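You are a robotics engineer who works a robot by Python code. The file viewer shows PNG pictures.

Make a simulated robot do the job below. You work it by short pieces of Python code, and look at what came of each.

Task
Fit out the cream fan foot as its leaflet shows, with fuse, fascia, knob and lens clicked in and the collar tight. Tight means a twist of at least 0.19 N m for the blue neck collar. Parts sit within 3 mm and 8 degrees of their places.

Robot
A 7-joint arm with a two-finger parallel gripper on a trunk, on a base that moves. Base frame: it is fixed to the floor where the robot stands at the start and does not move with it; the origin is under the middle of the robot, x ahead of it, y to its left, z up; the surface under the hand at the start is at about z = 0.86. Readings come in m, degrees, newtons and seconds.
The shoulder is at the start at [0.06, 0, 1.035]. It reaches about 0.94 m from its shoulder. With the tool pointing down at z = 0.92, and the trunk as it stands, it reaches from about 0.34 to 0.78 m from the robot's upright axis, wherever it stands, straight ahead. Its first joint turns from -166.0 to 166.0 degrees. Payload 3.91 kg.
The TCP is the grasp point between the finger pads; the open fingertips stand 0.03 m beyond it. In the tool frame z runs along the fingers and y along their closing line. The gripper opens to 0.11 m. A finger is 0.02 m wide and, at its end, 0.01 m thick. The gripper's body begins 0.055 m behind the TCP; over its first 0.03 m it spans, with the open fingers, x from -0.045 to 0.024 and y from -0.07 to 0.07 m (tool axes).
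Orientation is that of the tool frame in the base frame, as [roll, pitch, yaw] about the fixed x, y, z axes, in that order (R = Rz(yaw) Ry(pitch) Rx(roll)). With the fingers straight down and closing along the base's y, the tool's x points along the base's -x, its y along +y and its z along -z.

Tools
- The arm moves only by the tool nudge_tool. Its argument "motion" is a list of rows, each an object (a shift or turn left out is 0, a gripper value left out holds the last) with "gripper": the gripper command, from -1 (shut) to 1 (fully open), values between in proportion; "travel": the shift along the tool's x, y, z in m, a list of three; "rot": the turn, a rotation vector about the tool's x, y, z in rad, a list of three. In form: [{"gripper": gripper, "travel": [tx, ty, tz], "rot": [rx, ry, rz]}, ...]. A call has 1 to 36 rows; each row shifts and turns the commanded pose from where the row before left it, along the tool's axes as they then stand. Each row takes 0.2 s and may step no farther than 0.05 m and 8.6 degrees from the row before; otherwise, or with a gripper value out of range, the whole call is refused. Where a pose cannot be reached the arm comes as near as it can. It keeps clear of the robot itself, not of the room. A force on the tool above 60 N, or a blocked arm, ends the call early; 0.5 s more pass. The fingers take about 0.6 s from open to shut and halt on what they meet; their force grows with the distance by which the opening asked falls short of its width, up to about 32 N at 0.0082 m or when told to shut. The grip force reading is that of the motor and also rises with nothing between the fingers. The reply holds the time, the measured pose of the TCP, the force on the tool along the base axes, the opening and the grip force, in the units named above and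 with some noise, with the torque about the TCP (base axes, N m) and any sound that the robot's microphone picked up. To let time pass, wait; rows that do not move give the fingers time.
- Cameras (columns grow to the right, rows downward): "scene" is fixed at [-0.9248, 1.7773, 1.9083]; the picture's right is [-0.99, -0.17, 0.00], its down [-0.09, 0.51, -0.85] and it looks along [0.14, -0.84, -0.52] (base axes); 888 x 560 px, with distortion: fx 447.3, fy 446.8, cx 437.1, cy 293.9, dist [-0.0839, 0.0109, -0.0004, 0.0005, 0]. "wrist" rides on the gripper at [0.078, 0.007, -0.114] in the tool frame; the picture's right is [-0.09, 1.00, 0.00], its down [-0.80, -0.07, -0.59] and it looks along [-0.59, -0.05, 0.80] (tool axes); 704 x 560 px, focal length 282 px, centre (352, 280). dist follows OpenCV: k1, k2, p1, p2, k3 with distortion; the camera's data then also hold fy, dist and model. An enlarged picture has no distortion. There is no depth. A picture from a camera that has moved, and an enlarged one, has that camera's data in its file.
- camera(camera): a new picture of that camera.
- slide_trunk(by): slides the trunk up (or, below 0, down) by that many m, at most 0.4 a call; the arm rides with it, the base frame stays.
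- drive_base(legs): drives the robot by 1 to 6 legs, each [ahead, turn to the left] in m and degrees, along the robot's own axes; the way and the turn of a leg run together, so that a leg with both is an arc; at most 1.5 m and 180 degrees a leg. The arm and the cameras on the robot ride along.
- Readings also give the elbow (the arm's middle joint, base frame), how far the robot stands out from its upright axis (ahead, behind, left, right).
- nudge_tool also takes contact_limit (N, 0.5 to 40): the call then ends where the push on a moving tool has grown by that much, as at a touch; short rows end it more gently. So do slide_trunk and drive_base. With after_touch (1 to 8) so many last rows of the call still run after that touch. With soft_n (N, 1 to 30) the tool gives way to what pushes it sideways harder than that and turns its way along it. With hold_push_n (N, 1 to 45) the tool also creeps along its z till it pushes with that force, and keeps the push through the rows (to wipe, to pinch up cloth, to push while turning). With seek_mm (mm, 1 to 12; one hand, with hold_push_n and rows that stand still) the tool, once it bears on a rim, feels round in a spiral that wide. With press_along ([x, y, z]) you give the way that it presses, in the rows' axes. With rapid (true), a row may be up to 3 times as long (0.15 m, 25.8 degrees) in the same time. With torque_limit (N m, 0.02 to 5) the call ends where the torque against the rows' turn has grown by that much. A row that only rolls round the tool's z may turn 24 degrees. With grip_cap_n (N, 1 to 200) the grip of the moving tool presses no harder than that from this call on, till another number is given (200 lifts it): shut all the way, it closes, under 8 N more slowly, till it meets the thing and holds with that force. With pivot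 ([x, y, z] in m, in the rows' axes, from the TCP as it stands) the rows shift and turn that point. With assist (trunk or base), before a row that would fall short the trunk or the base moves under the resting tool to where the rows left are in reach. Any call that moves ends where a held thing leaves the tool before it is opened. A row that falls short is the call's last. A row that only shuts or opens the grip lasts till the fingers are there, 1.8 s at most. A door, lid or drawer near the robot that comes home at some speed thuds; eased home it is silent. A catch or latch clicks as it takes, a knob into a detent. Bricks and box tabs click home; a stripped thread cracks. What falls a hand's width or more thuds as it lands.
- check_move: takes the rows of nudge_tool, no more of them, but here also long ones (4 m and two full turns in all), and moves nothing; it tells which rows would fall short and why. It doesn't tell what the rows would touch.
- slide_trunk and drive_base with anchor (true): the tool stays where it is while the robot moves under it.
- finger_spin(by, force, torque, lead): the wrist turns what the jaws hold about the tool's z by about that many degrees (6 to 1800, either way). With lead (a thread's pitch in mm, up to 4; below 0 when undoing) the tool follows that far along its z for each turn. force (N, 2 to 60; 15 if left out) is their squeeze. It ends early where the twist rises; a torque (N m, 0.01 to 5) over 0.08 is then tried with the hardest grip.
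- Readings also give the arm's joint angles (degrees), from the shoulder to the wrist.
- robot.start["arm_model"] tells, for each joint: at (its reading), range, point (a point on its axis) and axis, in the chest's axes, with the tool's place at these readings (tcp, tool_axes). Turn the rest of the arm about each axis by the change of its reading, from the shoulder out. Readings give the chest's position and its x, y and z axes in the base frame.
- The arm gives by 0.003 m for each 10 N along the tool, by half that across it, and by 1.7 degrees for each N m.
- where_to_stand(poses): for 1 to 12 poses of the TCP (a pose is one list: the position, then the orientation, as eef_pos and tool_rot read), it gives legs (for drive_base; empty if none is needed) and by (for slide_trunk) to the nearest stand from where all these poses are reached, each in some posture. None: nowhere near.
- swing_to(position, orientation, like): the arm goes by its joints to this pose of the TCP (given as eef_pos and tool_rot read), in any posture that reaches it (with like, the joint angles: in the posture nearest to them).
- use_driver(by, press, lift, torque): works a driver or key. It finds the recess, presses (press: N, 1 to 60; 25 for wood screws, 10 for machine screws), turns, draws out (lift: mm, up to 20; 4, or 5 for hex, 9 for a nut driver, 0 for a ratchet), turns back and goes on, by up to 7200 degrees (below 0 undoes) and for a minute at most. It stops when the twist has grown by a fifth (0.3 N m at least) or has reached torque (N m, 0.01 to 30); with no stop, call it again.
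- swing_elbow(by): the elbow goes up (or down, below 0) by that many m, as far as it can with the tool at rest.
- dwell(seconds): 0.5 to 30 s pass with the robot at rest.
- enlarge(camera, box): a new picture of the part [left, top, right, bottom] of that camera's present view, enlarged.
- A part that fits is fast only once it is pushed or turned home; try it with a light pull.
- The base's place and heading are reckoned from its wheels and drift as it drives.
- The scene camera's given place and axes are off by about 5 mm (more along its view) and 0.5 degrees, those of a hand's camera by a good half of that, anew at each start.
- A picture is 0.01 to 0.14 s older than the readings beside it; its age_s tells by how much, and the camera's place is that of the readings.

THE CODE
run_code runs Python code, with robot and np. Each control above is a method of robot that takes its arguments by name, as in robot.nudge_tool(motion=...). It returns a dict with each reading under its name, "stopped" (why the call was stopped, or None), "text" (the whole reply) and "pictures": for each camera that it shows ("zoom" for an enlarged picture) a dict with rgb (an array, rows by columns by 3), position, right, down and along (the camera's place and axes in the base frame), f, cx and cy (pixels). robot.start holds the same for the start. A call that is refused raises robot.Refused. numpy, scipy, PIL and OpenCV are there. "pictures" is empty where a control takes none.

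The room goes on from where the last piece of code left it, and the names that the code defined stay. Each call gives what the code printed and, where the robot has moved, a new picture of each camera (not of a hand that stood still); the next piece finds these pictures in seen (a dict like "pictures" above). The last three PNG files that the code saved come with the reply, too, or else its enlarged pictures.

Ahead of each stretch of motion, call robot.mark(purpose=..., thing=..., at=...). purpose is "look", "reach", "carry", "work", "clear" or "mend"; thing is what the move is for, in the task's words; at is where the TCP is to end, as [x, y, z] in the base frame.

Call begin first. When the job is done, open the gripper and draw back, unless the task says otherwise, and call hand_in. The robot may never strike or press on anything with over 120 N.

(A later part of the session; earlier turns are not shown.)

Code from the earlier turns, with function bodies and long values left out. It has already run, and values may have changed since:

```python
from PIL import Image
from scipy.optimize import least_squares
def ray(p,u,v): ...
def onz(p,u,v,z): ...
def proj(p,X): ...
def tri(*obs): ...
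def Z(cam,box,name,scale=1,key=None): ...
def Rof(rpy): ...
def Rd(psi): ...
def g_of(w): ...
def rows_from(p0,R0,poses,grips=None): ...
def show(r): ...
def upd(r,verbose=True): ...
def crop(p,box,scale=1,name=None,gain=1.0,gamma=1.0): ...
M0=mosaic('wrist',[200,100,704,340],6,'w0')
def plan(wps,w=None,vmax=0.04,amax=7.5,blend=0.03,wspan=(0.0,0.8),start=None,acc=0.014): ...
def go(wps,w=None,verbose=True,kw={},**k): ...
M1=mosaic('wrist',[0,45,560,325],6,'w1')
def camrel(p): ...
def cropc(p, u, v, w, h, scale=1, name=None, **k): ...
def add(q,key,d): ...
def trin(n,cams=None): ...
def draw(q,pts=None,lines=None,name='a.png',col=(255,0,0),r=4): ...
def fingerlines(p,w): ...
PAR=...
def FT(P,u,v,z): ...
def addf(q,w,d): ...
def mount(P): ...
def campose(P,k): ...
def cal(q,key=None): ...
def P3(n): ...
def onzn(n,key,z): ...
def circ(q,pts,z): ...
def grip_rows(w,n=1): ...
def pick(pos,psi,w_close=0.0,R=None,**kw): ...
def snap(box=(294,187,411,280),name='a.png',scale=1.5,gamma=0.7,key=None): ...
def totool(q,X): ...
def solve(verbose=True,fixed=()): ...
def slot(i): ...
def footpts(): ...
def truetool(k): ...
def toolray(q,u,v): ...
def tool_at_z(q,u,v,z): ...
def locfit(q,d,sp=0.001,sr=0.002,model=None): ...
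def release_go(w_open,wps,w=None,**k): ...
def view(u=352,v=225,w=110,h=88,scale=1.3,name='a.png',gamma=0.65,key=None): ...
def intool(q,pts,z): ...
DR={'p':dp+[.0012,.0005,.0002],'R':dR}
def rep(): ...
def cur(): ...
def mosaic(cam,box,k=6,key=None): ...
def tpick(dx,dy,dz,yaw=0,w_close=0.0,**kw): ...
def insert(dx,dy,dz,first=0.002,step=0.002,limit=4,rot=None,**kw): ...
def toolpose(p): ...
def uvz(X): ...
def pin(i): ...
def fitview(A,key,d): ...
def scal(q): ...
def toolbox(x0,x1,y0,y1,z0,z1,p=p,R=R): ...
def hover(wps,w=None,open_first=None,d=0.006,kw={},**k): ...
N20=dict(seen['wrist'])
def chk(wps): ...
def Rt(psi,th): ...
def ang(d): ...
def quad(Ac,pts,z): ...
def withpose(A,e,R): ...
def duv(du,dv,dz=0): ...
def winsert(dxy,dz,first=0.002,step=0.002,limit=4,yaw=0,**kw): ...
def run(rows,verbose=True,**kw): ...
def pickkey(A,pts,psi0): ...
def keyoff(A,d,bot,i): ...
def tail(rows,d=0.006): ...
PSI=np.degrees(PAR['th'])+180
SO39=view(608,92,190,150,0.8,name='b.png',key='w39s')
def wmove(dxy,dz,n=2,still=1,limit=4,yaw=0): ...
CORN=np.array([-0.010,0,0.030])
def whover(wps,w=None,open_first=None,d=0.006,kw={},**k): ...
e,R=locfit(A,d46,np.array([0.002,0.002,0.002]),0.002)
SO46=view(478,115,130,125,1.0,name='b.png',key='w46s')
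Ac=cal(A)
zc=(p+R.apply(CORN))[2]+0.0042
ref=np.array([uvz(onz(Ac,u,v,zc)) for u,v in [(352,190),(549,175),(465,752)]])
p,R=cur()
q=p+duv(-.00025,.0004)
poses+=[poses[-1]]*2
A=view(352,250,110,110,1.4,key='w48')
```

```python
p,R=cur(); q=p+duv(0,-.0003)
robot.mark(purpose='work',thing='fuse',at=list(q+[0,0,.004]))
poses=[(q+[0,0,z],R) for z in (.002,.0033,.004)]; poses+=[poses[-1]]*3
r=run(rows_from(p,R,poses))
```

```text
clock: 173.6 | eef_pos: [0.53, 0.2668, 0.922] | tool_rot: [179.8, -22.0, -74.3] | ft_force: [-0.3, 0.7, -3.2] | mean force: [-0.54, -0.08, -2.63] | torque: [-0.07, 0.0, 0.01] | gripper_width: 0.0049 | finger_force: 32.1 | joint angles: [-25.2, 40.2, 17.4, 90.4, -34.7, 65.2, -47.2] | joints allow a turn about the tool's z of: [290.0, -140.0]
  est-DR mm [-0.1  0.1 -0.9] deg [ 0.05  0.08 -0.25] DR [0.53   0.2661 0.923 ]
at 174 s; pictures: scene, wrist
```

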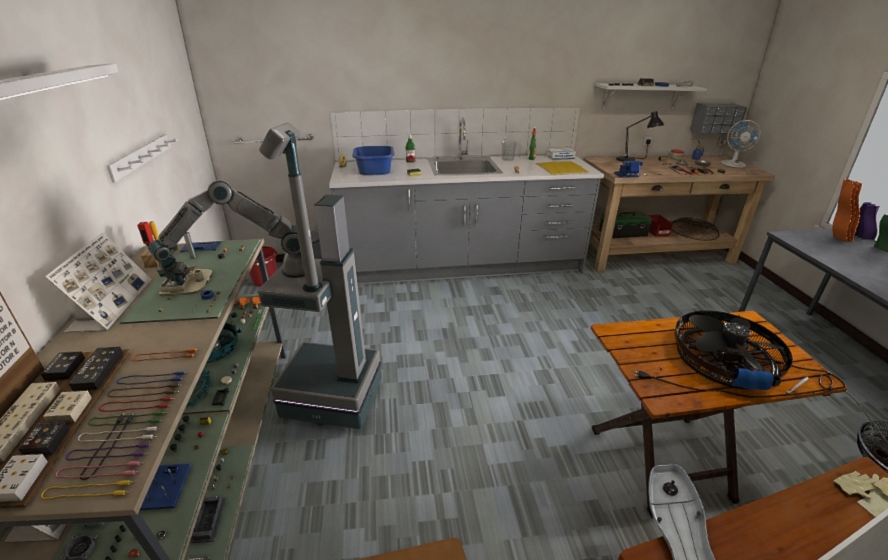

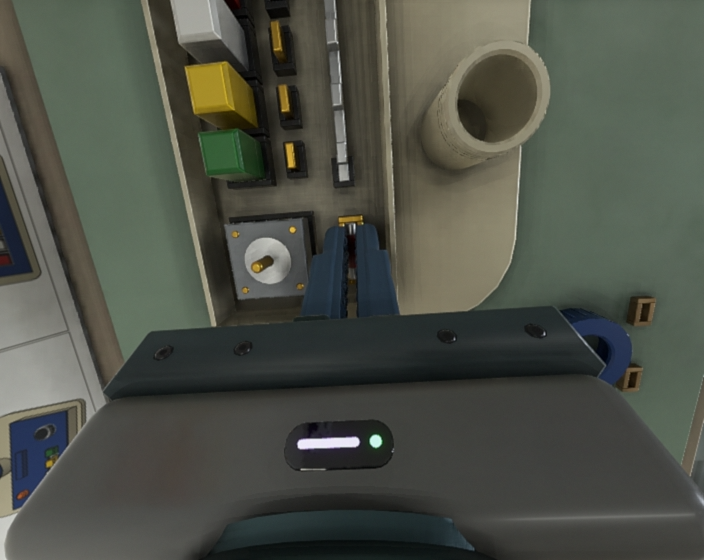

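```python
solve(False)
for n in ['fasc1','fasc2','fhole','lens','knob']: print(n,P3(n))
FS=scal(Z('scene',[180,232,225,254],'a.png',1.4))
RB=cropc(M0,385,290,500,420,2,'b.png',gamma=0.6)
t,Rm=mount(PAR)
for u,v in [(103,393),(606,367),(150,331),(553,306),(4,540),(108,402),(600,377)]:
    t,d=toolray(N20,u,v); print((u,v),(t+d*(0.024-t[0])/d[0])*1000)
```

```text
rms 0.87 worst [('fFL', 'w23', np.float64(3.2)), ('k1FL', 'w14', np.float64(2.8)), ('pin0', 'w4', np.float64(2.8)), ('k0FL', 'w12', np.float64(2.7)), ('fasc1', 'w0', np.float64(2.5)), ('knob', 'w0', np.float64(2.5))] fing [-0.  -0.4 -0.2  1.2 -0.2 -0.9 -0.1 -1.  -0.2  1.5 -0.  -1.4  0.3  0.3  0.   0.7]
fasc1 [ 0.6146 -0.1372  0.8795]
fasc2 [ 0.6419 -0.2384  0.8813]
fhole [ 0.6472 -0.1496  0.88  ]
lens [ 0.5549 -0.1354  0.888 ]
knob [ 0.5355 -0.0688  0.8877]
(103, 393) [ 24.     -53.9035 -75.2265]
(606, 367) [ 24.      54.1146 -75.2568]
(150, 331) [ 24.     -54.1983 -56.4364]
(553, 306) [ 24.      53.9949 -56.5832]
(4, 540) [ 24.     -51.4357 -99.9128]
(108, 402) [ 24.     -51.0653 -77.5095]
(600, 377) [ 24.      51.449  -77.4448]
at 174 s; pictures: a.png, b.png
```

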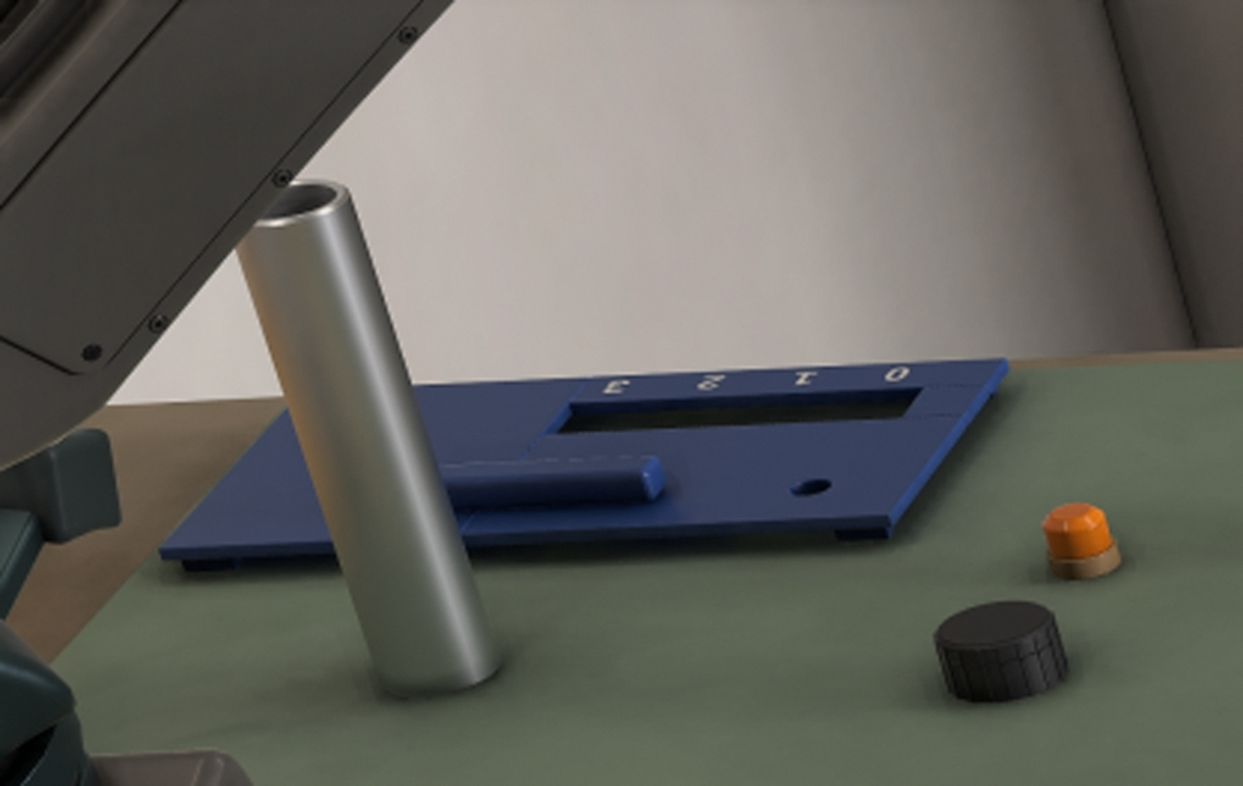

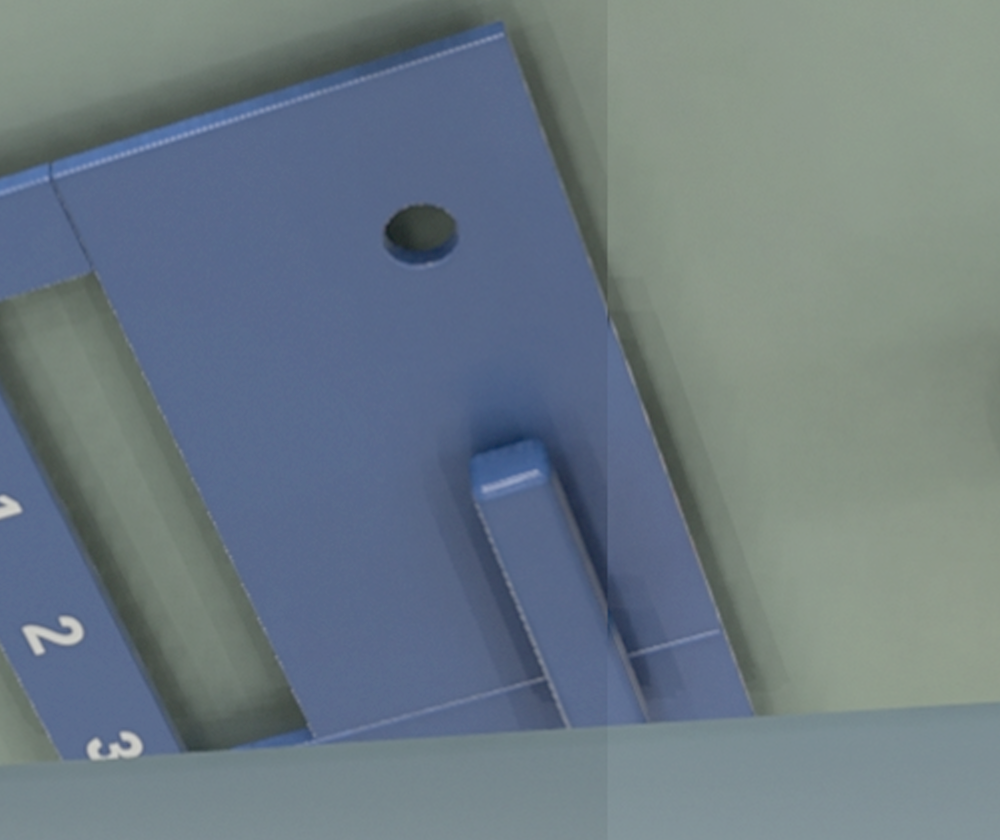

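```python
Rb=cal(RB,'w0'); fa=ang(P3('fasc2')-P3('fasc1'))+90; print(fa)
def fuv(X,o=None,a=None):
    o=P3('fasc1') if o is None else o; a=np.radians(fa if a is None else a); d=np.array(X)[:2]-o[:2]
    return np.round([d@[np.cos(a),np.sin(a)]*1000,d@[np.sin(a),-np.cos(a)]*1000,X[2]*1000],1)
print([fuv(onz(Rb,u,v,.880)) for u,v in [(505,35),(474,455),(543,437),(421,235),(92,271),(312,741),(720,631)]])
for z in [.888,.890,.892]: print([fuv(onz(Rb,u,v,z)) for u,v in [(474,497),(553,476),(567,727),(648,720)]],fuv(onz(FS,655,458,z)))
print(fuv(onz(FS,161,552,.880)),fuv(onz(FS,889,517,.880)))
```

```text
15.077826720132038
[array([  0.3,   0.5, 880. ]), array([ 69.7,  25.1, 880. ]), array([ 69.9,  14.6, 880. ]), array([ 28.4,  20.9, 880. ]), array([ 18.4,  67. , 880. ]), array([117.3,  65.9, 880. ]), array([116.5,  -0.8, 880. ])]
[array([ 70.9,  26.2, 888. ]), array([ 71. ,  14.2, 888. ]), array([120.5,  25.7, 888. ]), array([123.4,  13.5, 888. ])] [ 70.5  28.9 888. ]
[array([ 69.2,  25.9, 890. ]), array([ 69.3,  13.9, 890. ]), array([118.6,  25.4, 890. ]), array([121.4,  13.2, 890. ])] [ 68.4  24.4 890. ]
[array([ 67.5,  25.6, 892. ]), array([ 67.6,  13.7, 892. ]), array([116.7,  25.1, 892. ]), array([119.5,  13. , 892. ])] [ 66.3  20.  892. ]
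[193.5  -3.6 880. ] [ -0.3   0.5 880. ]
at 174 s; pictures: none, as the robot has not moved
```

```python
rc=np.array([0.7139,-0.1301]); p,R=cur()
robot.mark(purpose='reach',thing='fascia',at=[rc[0],rc[1],0.913])
r=whover([(p+[0,0,.058],R),([0.605,-0.095,0.985],Rt(210,-4)),([rc[0],rc[1],0.975],Rd(195.7)),([rc[0],rc[1],0.934],Rd(195.7))],open_first=0.0105,w=0.026,wspan=(0.3,0.7),blend=0.02,vmax=0.045)
MF=mosaic('wrist',[180,30,440,325],6,'w49')
A=crop(MF,[0,0,MF['rgb'].shape[1],MF['rgb'].shape[0]],0.75,'a.png',gamma=0.65)
Z('scene',[163,262,197,288],'b.png');
```

```text
clock: 178.7 | eef_pos: [0.7137, -0.13, 0.9321] | tool_rot: [179.9, -0.3, -164.1] | ft_force: [-1.2, 1.0, -0.3] | torque: [0.0, -0.02, 0.04] | gripper_width: 0.0258 | finger_force: 0.0 | joint angles: [11.9, 53.4, 1.4, 58.0, -1.2, 68.9, -26.6] | joints allow a turn about the tool's z of: [220.0, -160.0]
  est-DR mm [-0.7  0.3 -1.2] deg [0.04 0.27 0.1 ] DR [ 0.7139 -0.1301  0.934 ]
at 179 s; pictures: scene, wrist, a.png, b.png
```

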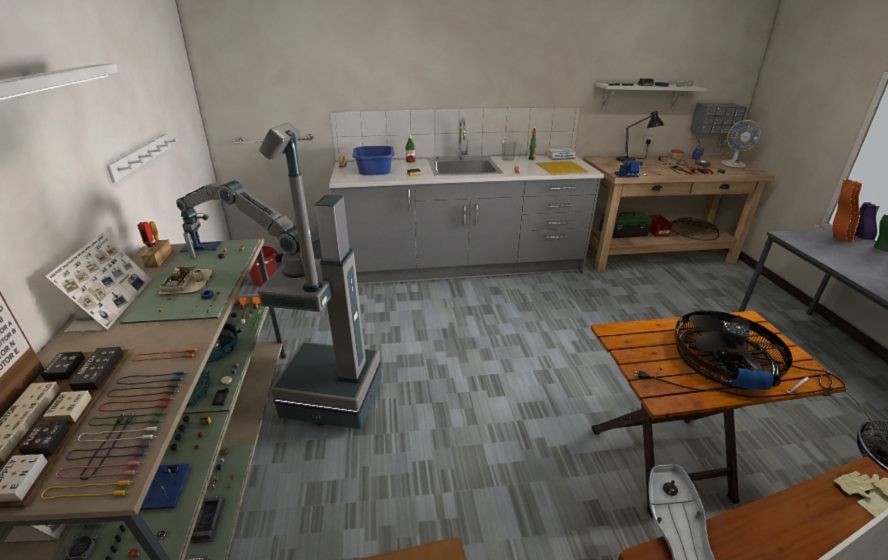

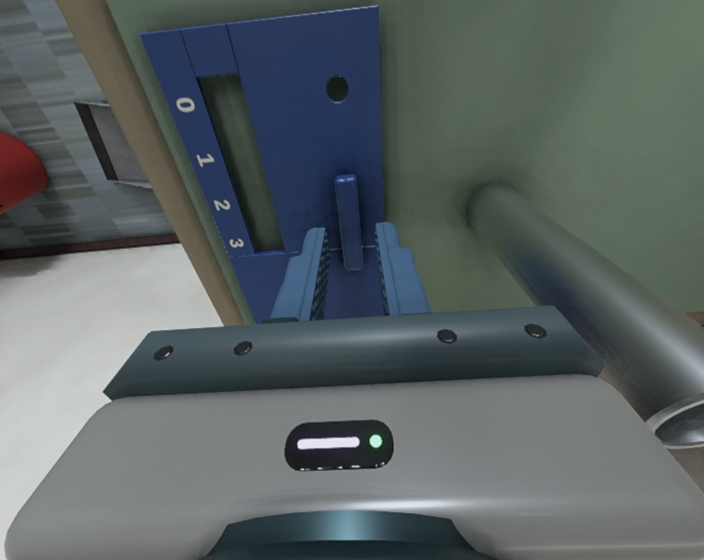

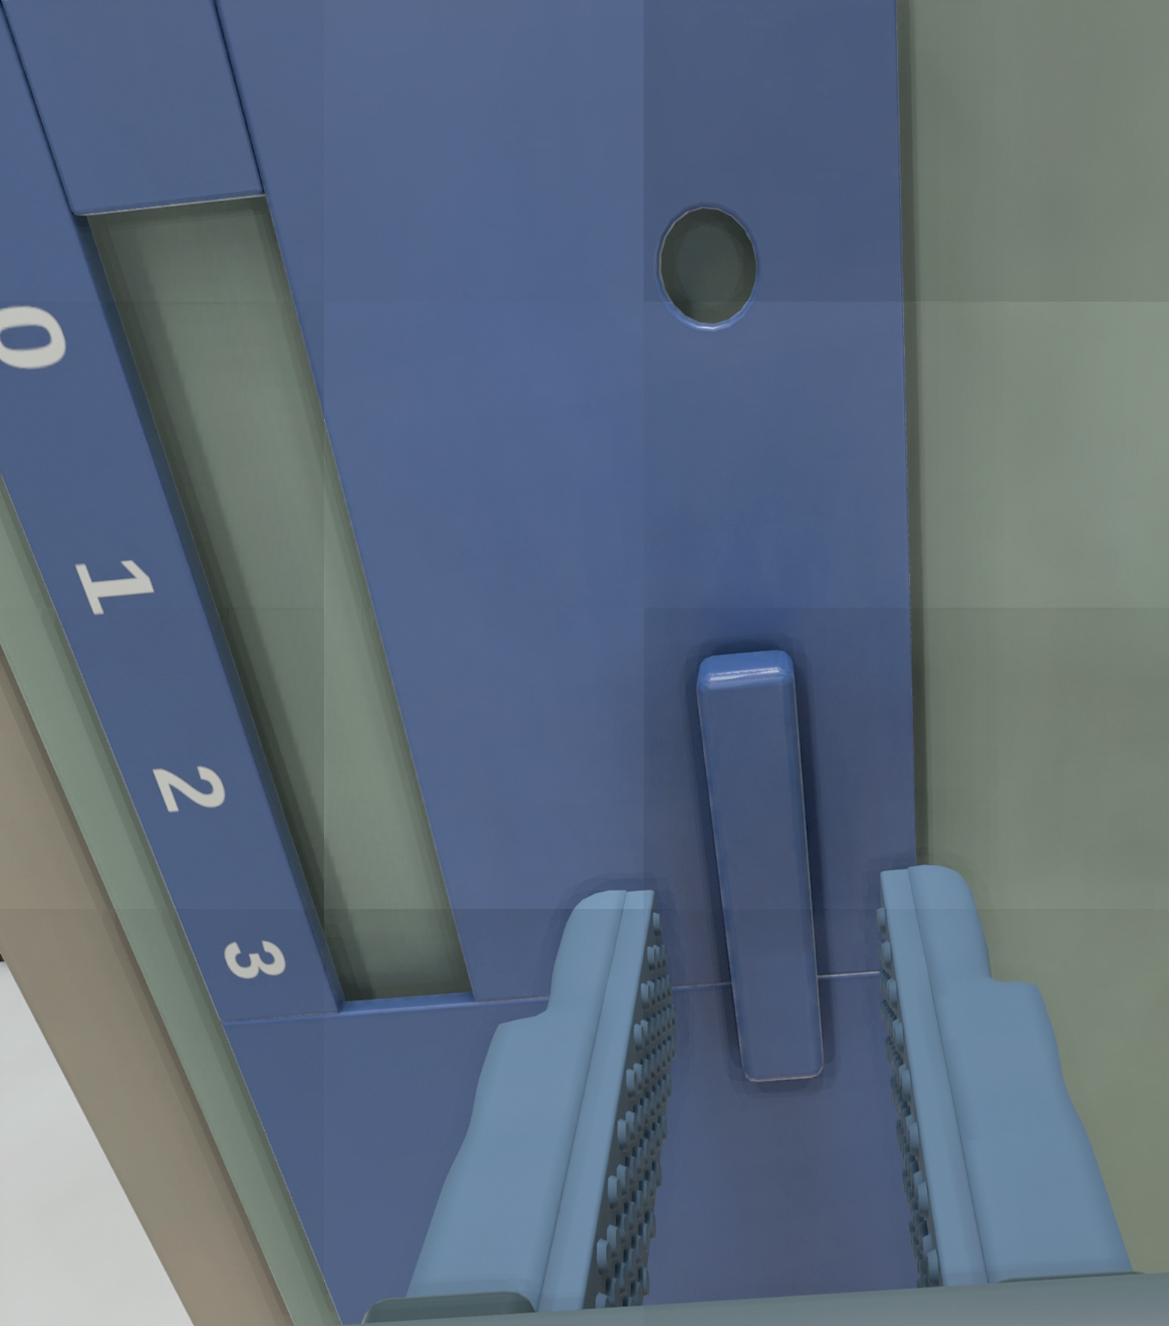

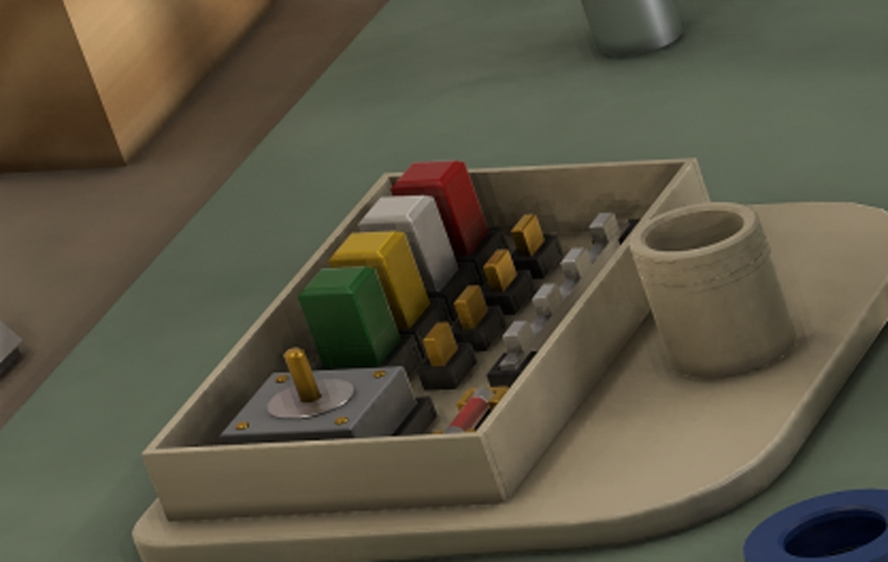

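```python
CA=view(170,45,110,88,0.9,name=None,key='w49a'); CB=view(360,45,110,88,0.9,name=None,key='w49b')
Image.fromarray(np.hstack([CA['rgb'],CB['rgb']])).save('a.png'); print(CA['rgb'].shape)
for z in [.052,.053,.054]:
    X=np.array([tool_at_z(A,u,v,z) for u,v in [(75,215),(267,194),(474,1001),(340,1013),(708,267),(896,5),(917,860),(0,475),(342,1324)]])*1000
    print(z,'\n',X[:,:2].T)
for z in [.042,.044]:
    X=np.array([tool_at_z(A,u,v,z) for u,v in [(697,685),(795,678),(823,1075),(745,1081)]])*1000; print(z,X[:,:2].ravel(),X.mean(0))
```

```text
(501, 630, 3)
0.052 
 [[ 80.7995  80.8022 -16.331  -16.6469  70.6507  89.9539   0.6129  57.8598 -80.7023]
 [-66.1717 -45.6556 -46.166  -66.6162  -0.9196  19.6314  19.9245 -84.8798 -85.0978]]
0.053 
 [[ 80.8236  80.8263 -16.9024 -17.2202  70.6126  90.0342   0.1454  57.7433 -81.6684]
 [-66.6176 -45.9757 -46.4892 -67.0648  -0.9654  19.7116  20.0065 -85.4404 -85.6597]]
0.054 
 [[ 80.8478  80.8505 -17.4739 -17.7936  70.5745  90.1145  -0.3222  57.6267 -82.6346]
 [-67.0635 -46.2958 -46.8124 -67.5134  -1.0112  19.7918  20.0886 -86.001  -86.2217]]
0.042 [ 30.0709  -6.5941  29.8845   5.1098 -27.2875   4.824  -27.3585  -6.5864] [ 1.3273 -0.8117 42.    ]
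0.044 [ 29.4595  -6.7658  29.2708   5.091  -28.6482   4.8014 -28.7201  -6.758 ] [ 0.3405 -0.9079 44.    ]
at 179 s; pictures: a.png
```

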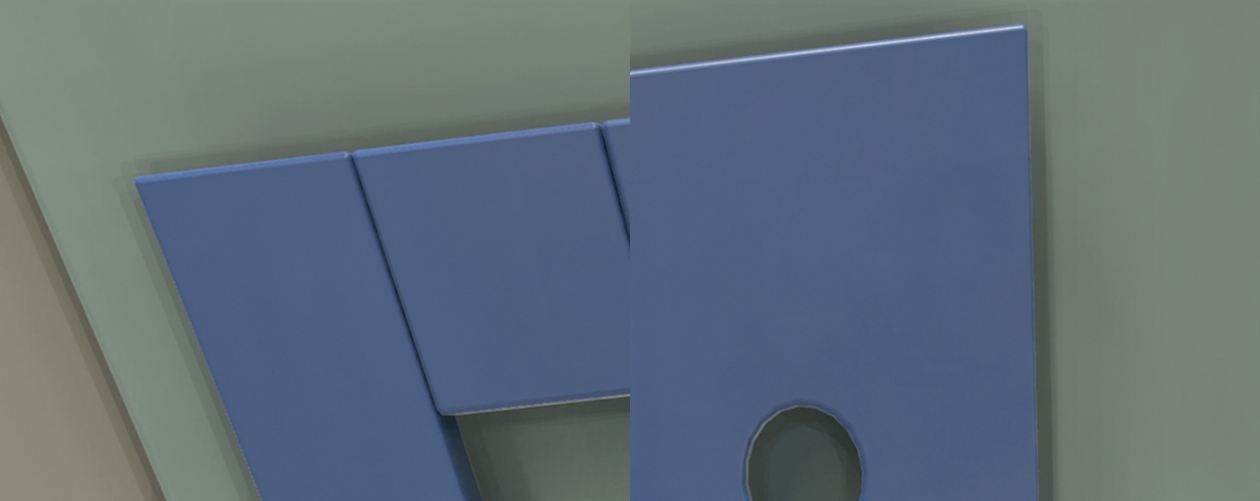

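```python
print(tool_at_z(CA,137,183,.0525)*1000,tool_at_z(CB,1026-630,27,.0525)*1000)
r=tpick(0.0005,-0.0007,0.0217)
assert 0.009<r['gripper_width']<0.014
MF2=mosaic('wrist',[100,0,410,300],3,'w50')
A=crop(MF2,[0,0,MF2['rgb'].shape[1],MF2['rgb'].shape[0]],1.3,'a.png',gamma=0.65)
FZ=0.0308
FAS=np.array([[.0978,.0205,FZ],[.0978,-.0845,FZ],[-.0972,-.0845,FZ],[-.0972,.0205,FZ]])
TUBE=np.array([0.6903,-0.044])
def clear(poses):
    out=[]
    for q,Q in poses:
        d=Q.inv().apply(np.r_[TUBE,q[2]-FZ]-q)[:2]; dx=max(-.0972-d[0],0,d[0]-.0978); dy=max(-.0845-d[1],0,d[1]-.0205); out.append(round((np.hypot(dx,dy)-.0145)*1000))
    return out
p,R=cur(); Q2=Rd(PSI)
tgt=FT(PAR,PAR['bu0']+.0978,PAR['bv0']+.0205,0.934+FZ); print(tgt)
wps=[(p+[0,0,.035],R),([0.565,-0.165,0.975],Rd(200)),([0.505,-0.06,0.99],Rd(240)),([0.52,0.10,0.995],Rd(282)),([tgt[0],tgt[1],0.995],Q2),(tgt+[0,0,.006],Q2)]
rows,poses=plan(wps,blend=0.024,vmax=0.035,amax=7); print(len(rows),clear(poses)); print(robot.check_move(motion=rows)['text'])
```

```text
[ 97.7441 -84.7041  52.5   ] [97.9643 19.5825 52.5   ]
clock: 180.3 | eef_pos: [0.7146, -0.1315, 0.9104] | tool_rot: [179.9, -0.3, -164.1] | ft_force: [-1.3, -0.9, 0.5] | mean force: [-0.4, -0.12, 0.18] | torque: [0.02, -0.01, 0.04] | gripper_width: 0.0115 | finger_force: 32.3 | joint angles: [12.0, 54.8, 1.4, 58.9, -1.2, 66.5, -26.6] | joints allow a turn about the tool's z of: [220.0, -160.0]
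  est-DR mm [ 1.2  0.6 -0.9] deg [0.   0.19 0.11] DR [ 0.7136 -0.1309  0.9123]
  at [ 0.7136 -0.1309  0.9123] [ 180.     0.  -164.3]
[0.5455 0.203  0.9648]
24 [55, 55, 53, 50, 46, 52, 60, 57, 56, 48, 35, 40, 61, 78, 86, 86, 77, 70, 81, 104, 132, 160, 165, 165]
every row is in reach
at 180 s; pictures: scene, wrist, a.png
```

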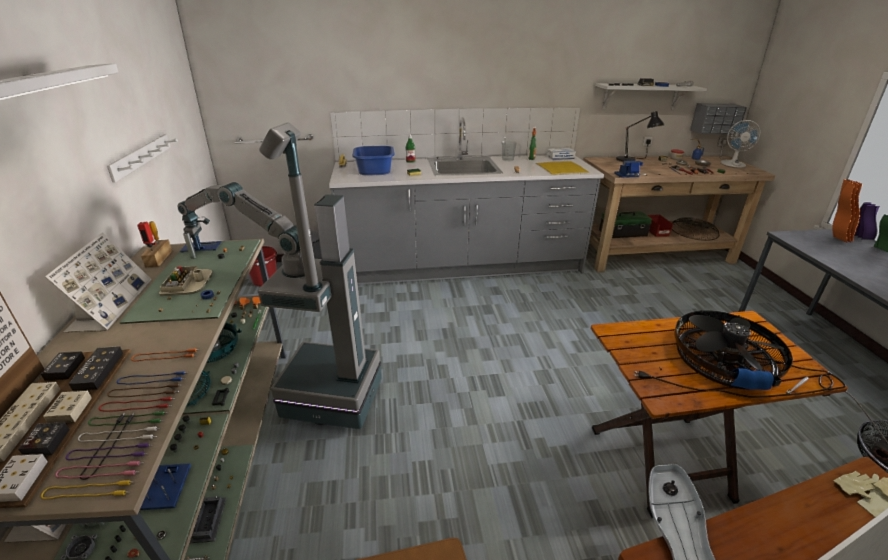

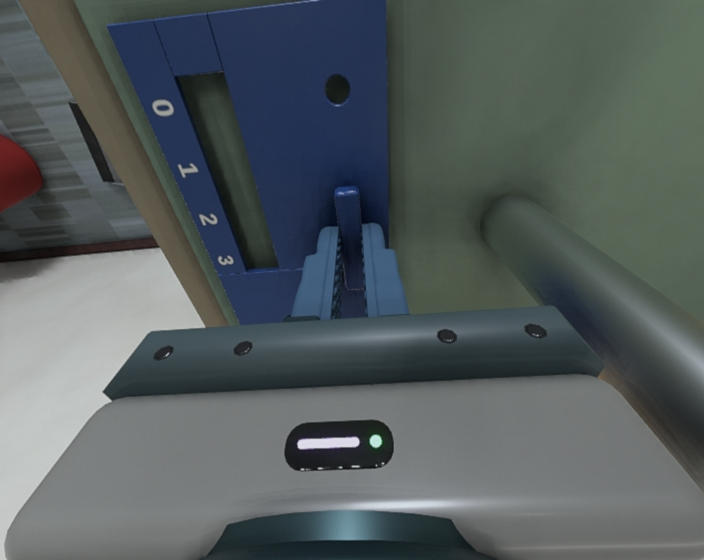

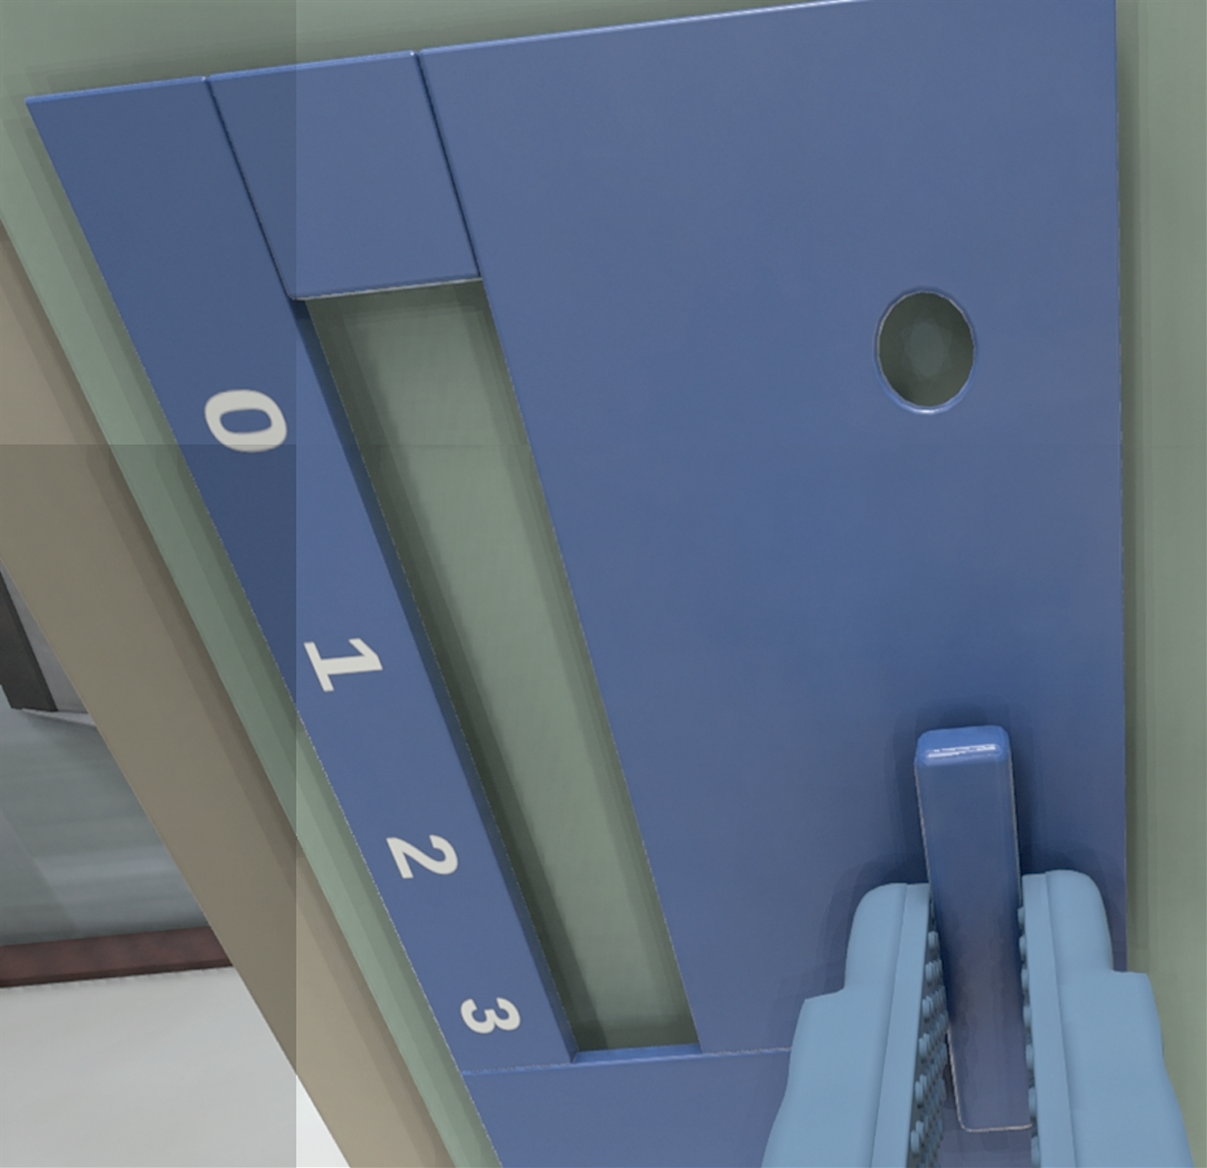

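```python
REF50=A
robot.mark(purpose='carry',thing='fascia',at=list(tgt-[0,0,.023]))
r=whover(wps[:-1]+[(tgt,Q2)],blend=0.024,vmax=0.035,amax=7)
MF3=mosaic('wrist',[100,0,410,300],3,'w51')
A=crop(MF3,[0,0,MF3['rgb'].shape[1],MF3['rgb'].shape[0]],1.3,'a.png',gamma=0.65)
SZ=scal(Z('scene',[158,258,204,294],'b.png',1.4))
```

```text
clock: 186.0 | eef_pos: [0.5464, 0.2038, 0.9638] | tool_rot: [-180.0, 0.2, -74.3] | ft_force: [-0.1, 0.0, -0.7] | torque: [-0.04, 0.05, 0.03] | gripper_width: 0.0115 | finger_force: 32.4 | joint angles: [-4.2, 31.8, 25.3, 96.5, -15.6, 55.1, -70.6] | joints allow a turn about the tool's z of: [300.0, -140.0]
  est-DR mm [ 0.6  1.5 -0.2] deg [ 0.27  0.07 -0.19] DR [0.5455 0.203  0.9648]
at 186 s; pictures: scene, wrist, a.png, b.png
```

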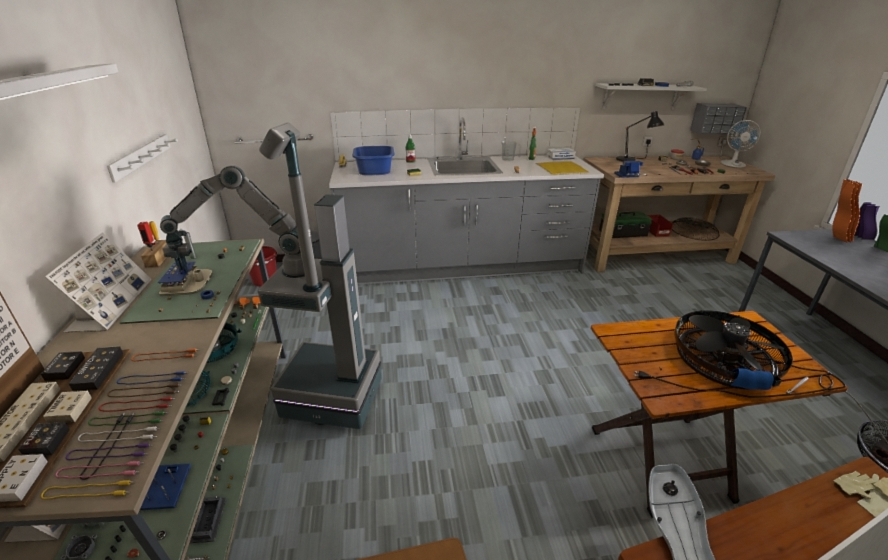

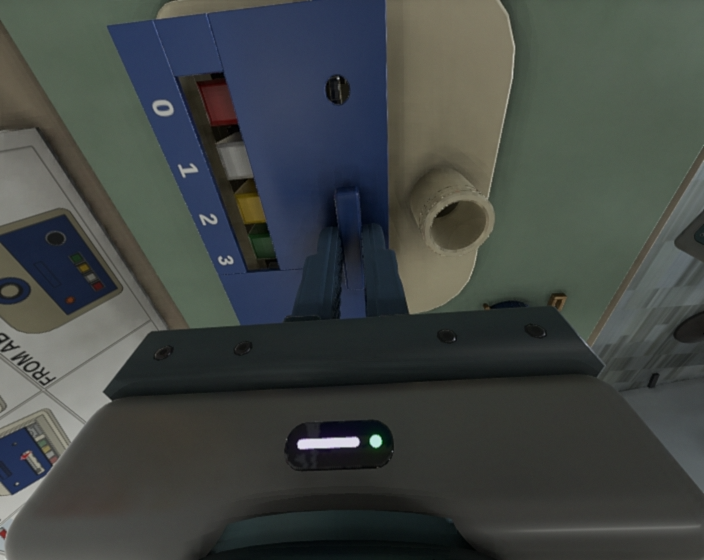

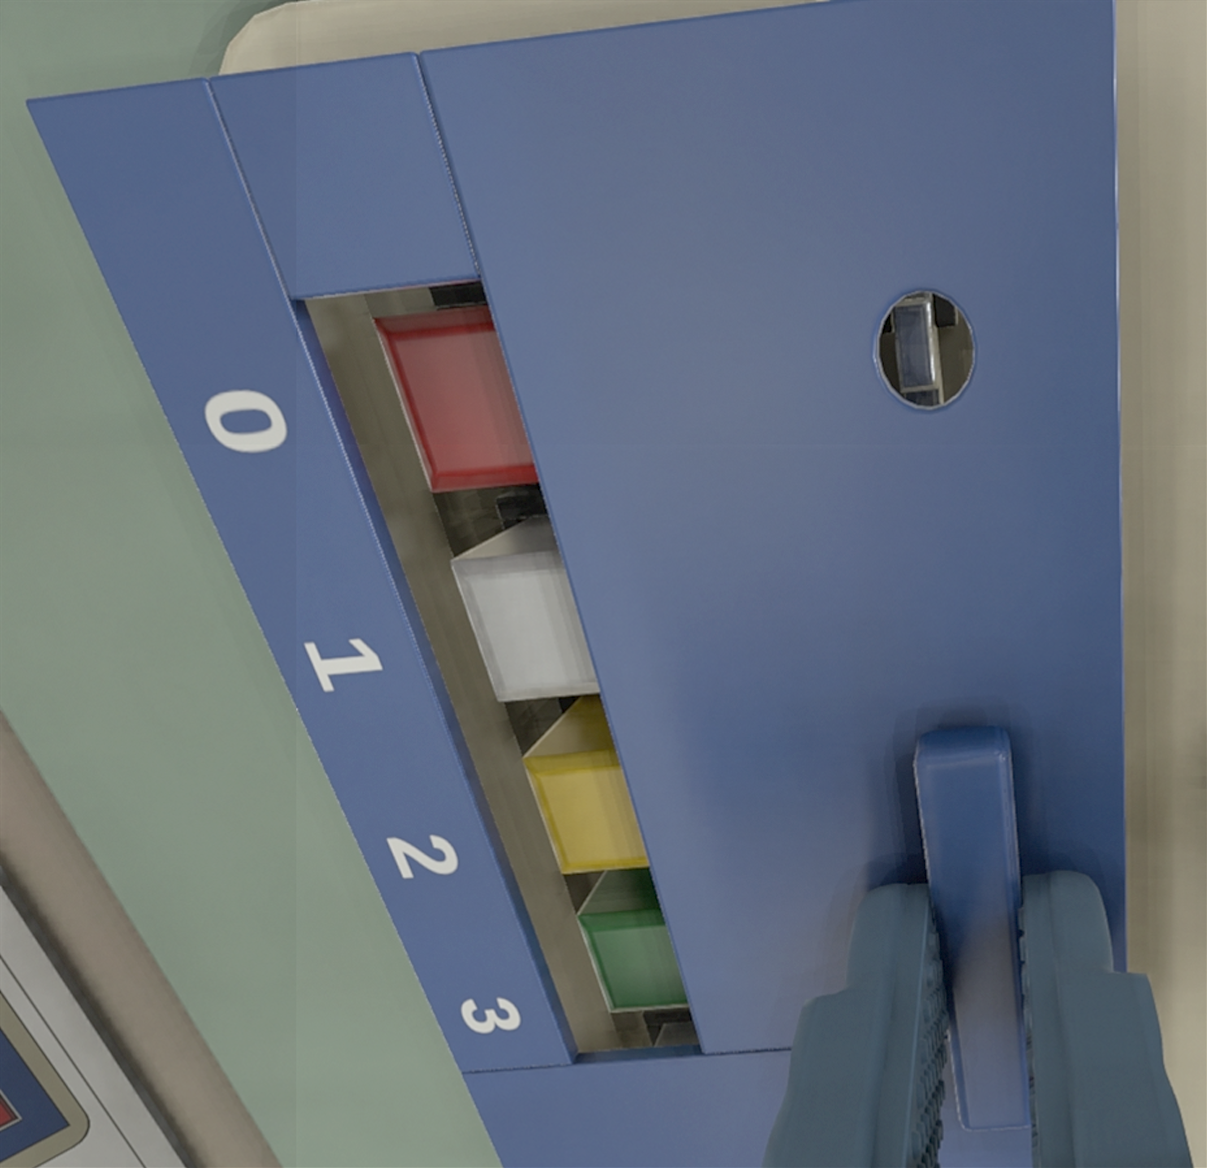

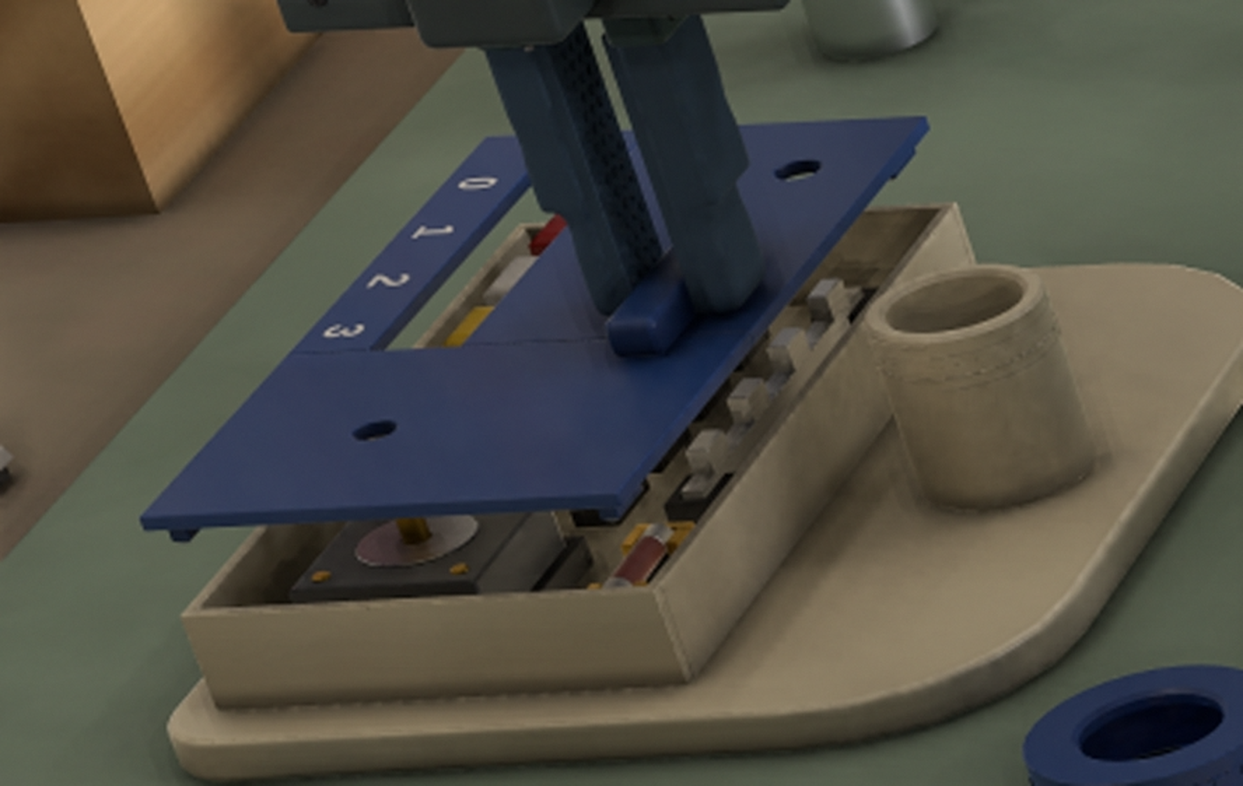

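```python
SO51=view(452,212,110,110,1.4,name='a.png',key='w51s')
def circfit(views,x0,fix={}):
    names=['u','v','z','r']; free=[n for n in names if n not in fix]
    def f(x):
        P=dict(zip(free,x));P.update(fix); c=FT(PAR,P['u'],P['v'],P['z']); out=[]
        for q,pts in views: out+=[np.linalg.norm(onz(q,a,b,P['z'])[:2]-c[:2])-P['r'] for a,b in pts]
        return np.array(out)*1000
    s=least_squares(f,[x0[n] for n in free],x_scale=.001); print({n:round(v*1000,2) for n,v in zip(free,s.x)},np.round(f(s.x),1)); return dict(zip(free,s.x),**fix)
p46=[(467,84),(570,106),(640,172),(675,262),(676,340),(640,468),(585,538),(490,595),(385,610),(300,586),(232,522),(195,390),(215,285),(265,205),(350,120)]
p39=[(707,110),(790,122),(838,170),(851,235),(828,340),(770,440),(690,530),(590,600),(480,635),(400,624),(355,570),(343,490),(360,400),(430,275),(520,185),(620,125)]
SK=circfit([(cal(SO46,'w46'),p46),(cal(SO39,'w39'),p39)],dict(u=.07,v=-.113,z=.927,r=.016))
SO1=cropc(M1,358,207,400,400,2.4,'b.png',gamma=0.7)
X=np.array([tool_at_z(A,u,v,FZ) for u,v in [(27,102),(293,301),(482,277),(702,1052),(574,1063),(1113,5),(1127,900),(464,1073),(925,350),(830,3)]])*1000; print(X[:,:2].T)
```

```text
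{'u': np.float64(69.62), 'v': np.float64(-115.69), 'z': np.float64(930.05), 'r': np.float64(16.46)} [ 0.   0.2  0.1 -0.  -0.2  0.  -0.  -0.2 -0.2  0.2  0.3  0.2 -0.1 -0.6 -0.1 -0.2 -0.1 -0.  -0.  -0.  -0.1  0.1  0.2  0.2  0.2 -0.3 -0.5 -0.1  0.3
  0.4  0.3]
[[ 98.421   81.2265  81.4906 -15.9559 -16.2731  96.1741   4.4924 -16.6523  71.3133  98.5569]
 [-83.7914 -65.4053 -44.9983 -45.3195 -65.8313  20.414   20.9205 -83.7322  -0.0441  -5.681 ]]
at 186 s; pictures: a.png, b.png
```

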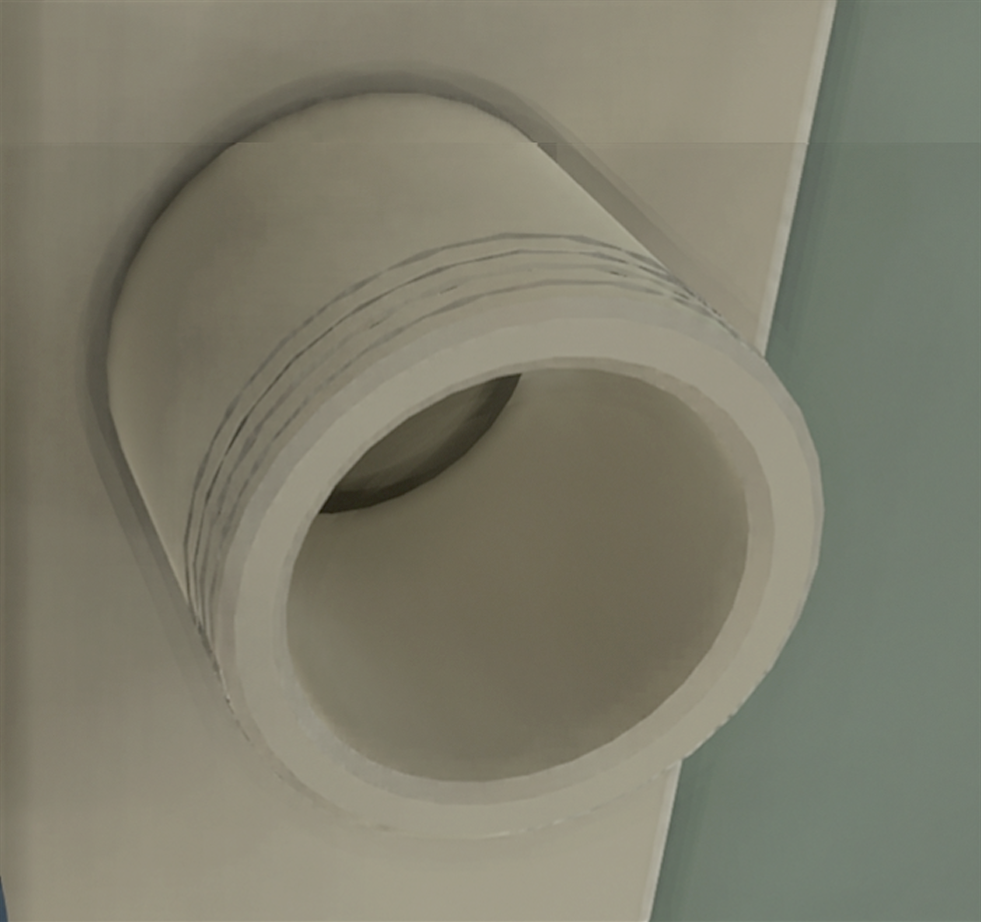

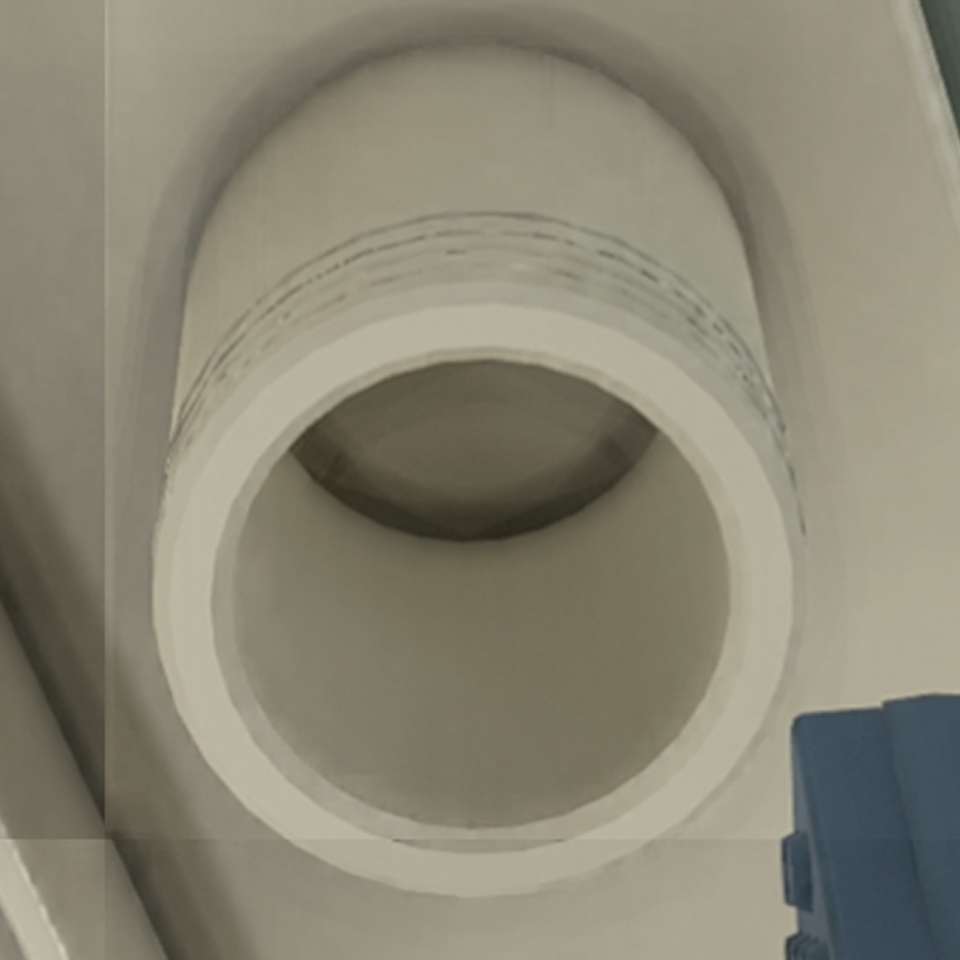

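```python
import inspect
Image.fromarray(SO51['rgb']).save('a.png')
pts51=[(577,358),(680,378),(750,440),(774,530),(752,640),(680,735),(570,792),(470,804),(370,775),(305,705),(283,610),(310,515),(390,425),(480,372)]
r=circfit([(SO51,pts51)],SK,fix={'z':SK['z']})
r=circfit([(SO51,pts51)],SK,fix={'r':SK['r']})
print(toolpose(SO51)[0],cur()[0])
W=robot.camera(camera='wrist')['pictures']['wrist']; Image.fromarray(W['rgb']).resize((1408,1120),Image.LANCZOS).save('b.png')
```

```text
{'u': np.float64(69.77), 'v': np.float64(-116.91), 'r': np.float64(16.63)} [-0.  -0.1 -0.3 -0.5  0.   0.6  0.3 -0.  -0.3 -0.5 -0.1  0.3  0.2  0.4]
{'u': np.float64(68.93), 'v': np.float64(-116.31), 'z': np.float64(931.64)} [-0.  -0.1 -0.3 -0.5  0.   0.6  0.3 -0.  -0.3 -0.5 -0.1  0.2  0.2  0.4]
[0.5455 0.203  0.9648] [0.5455 0.203  0.9648]
at 186 s; pictures: a.png, b.png
```

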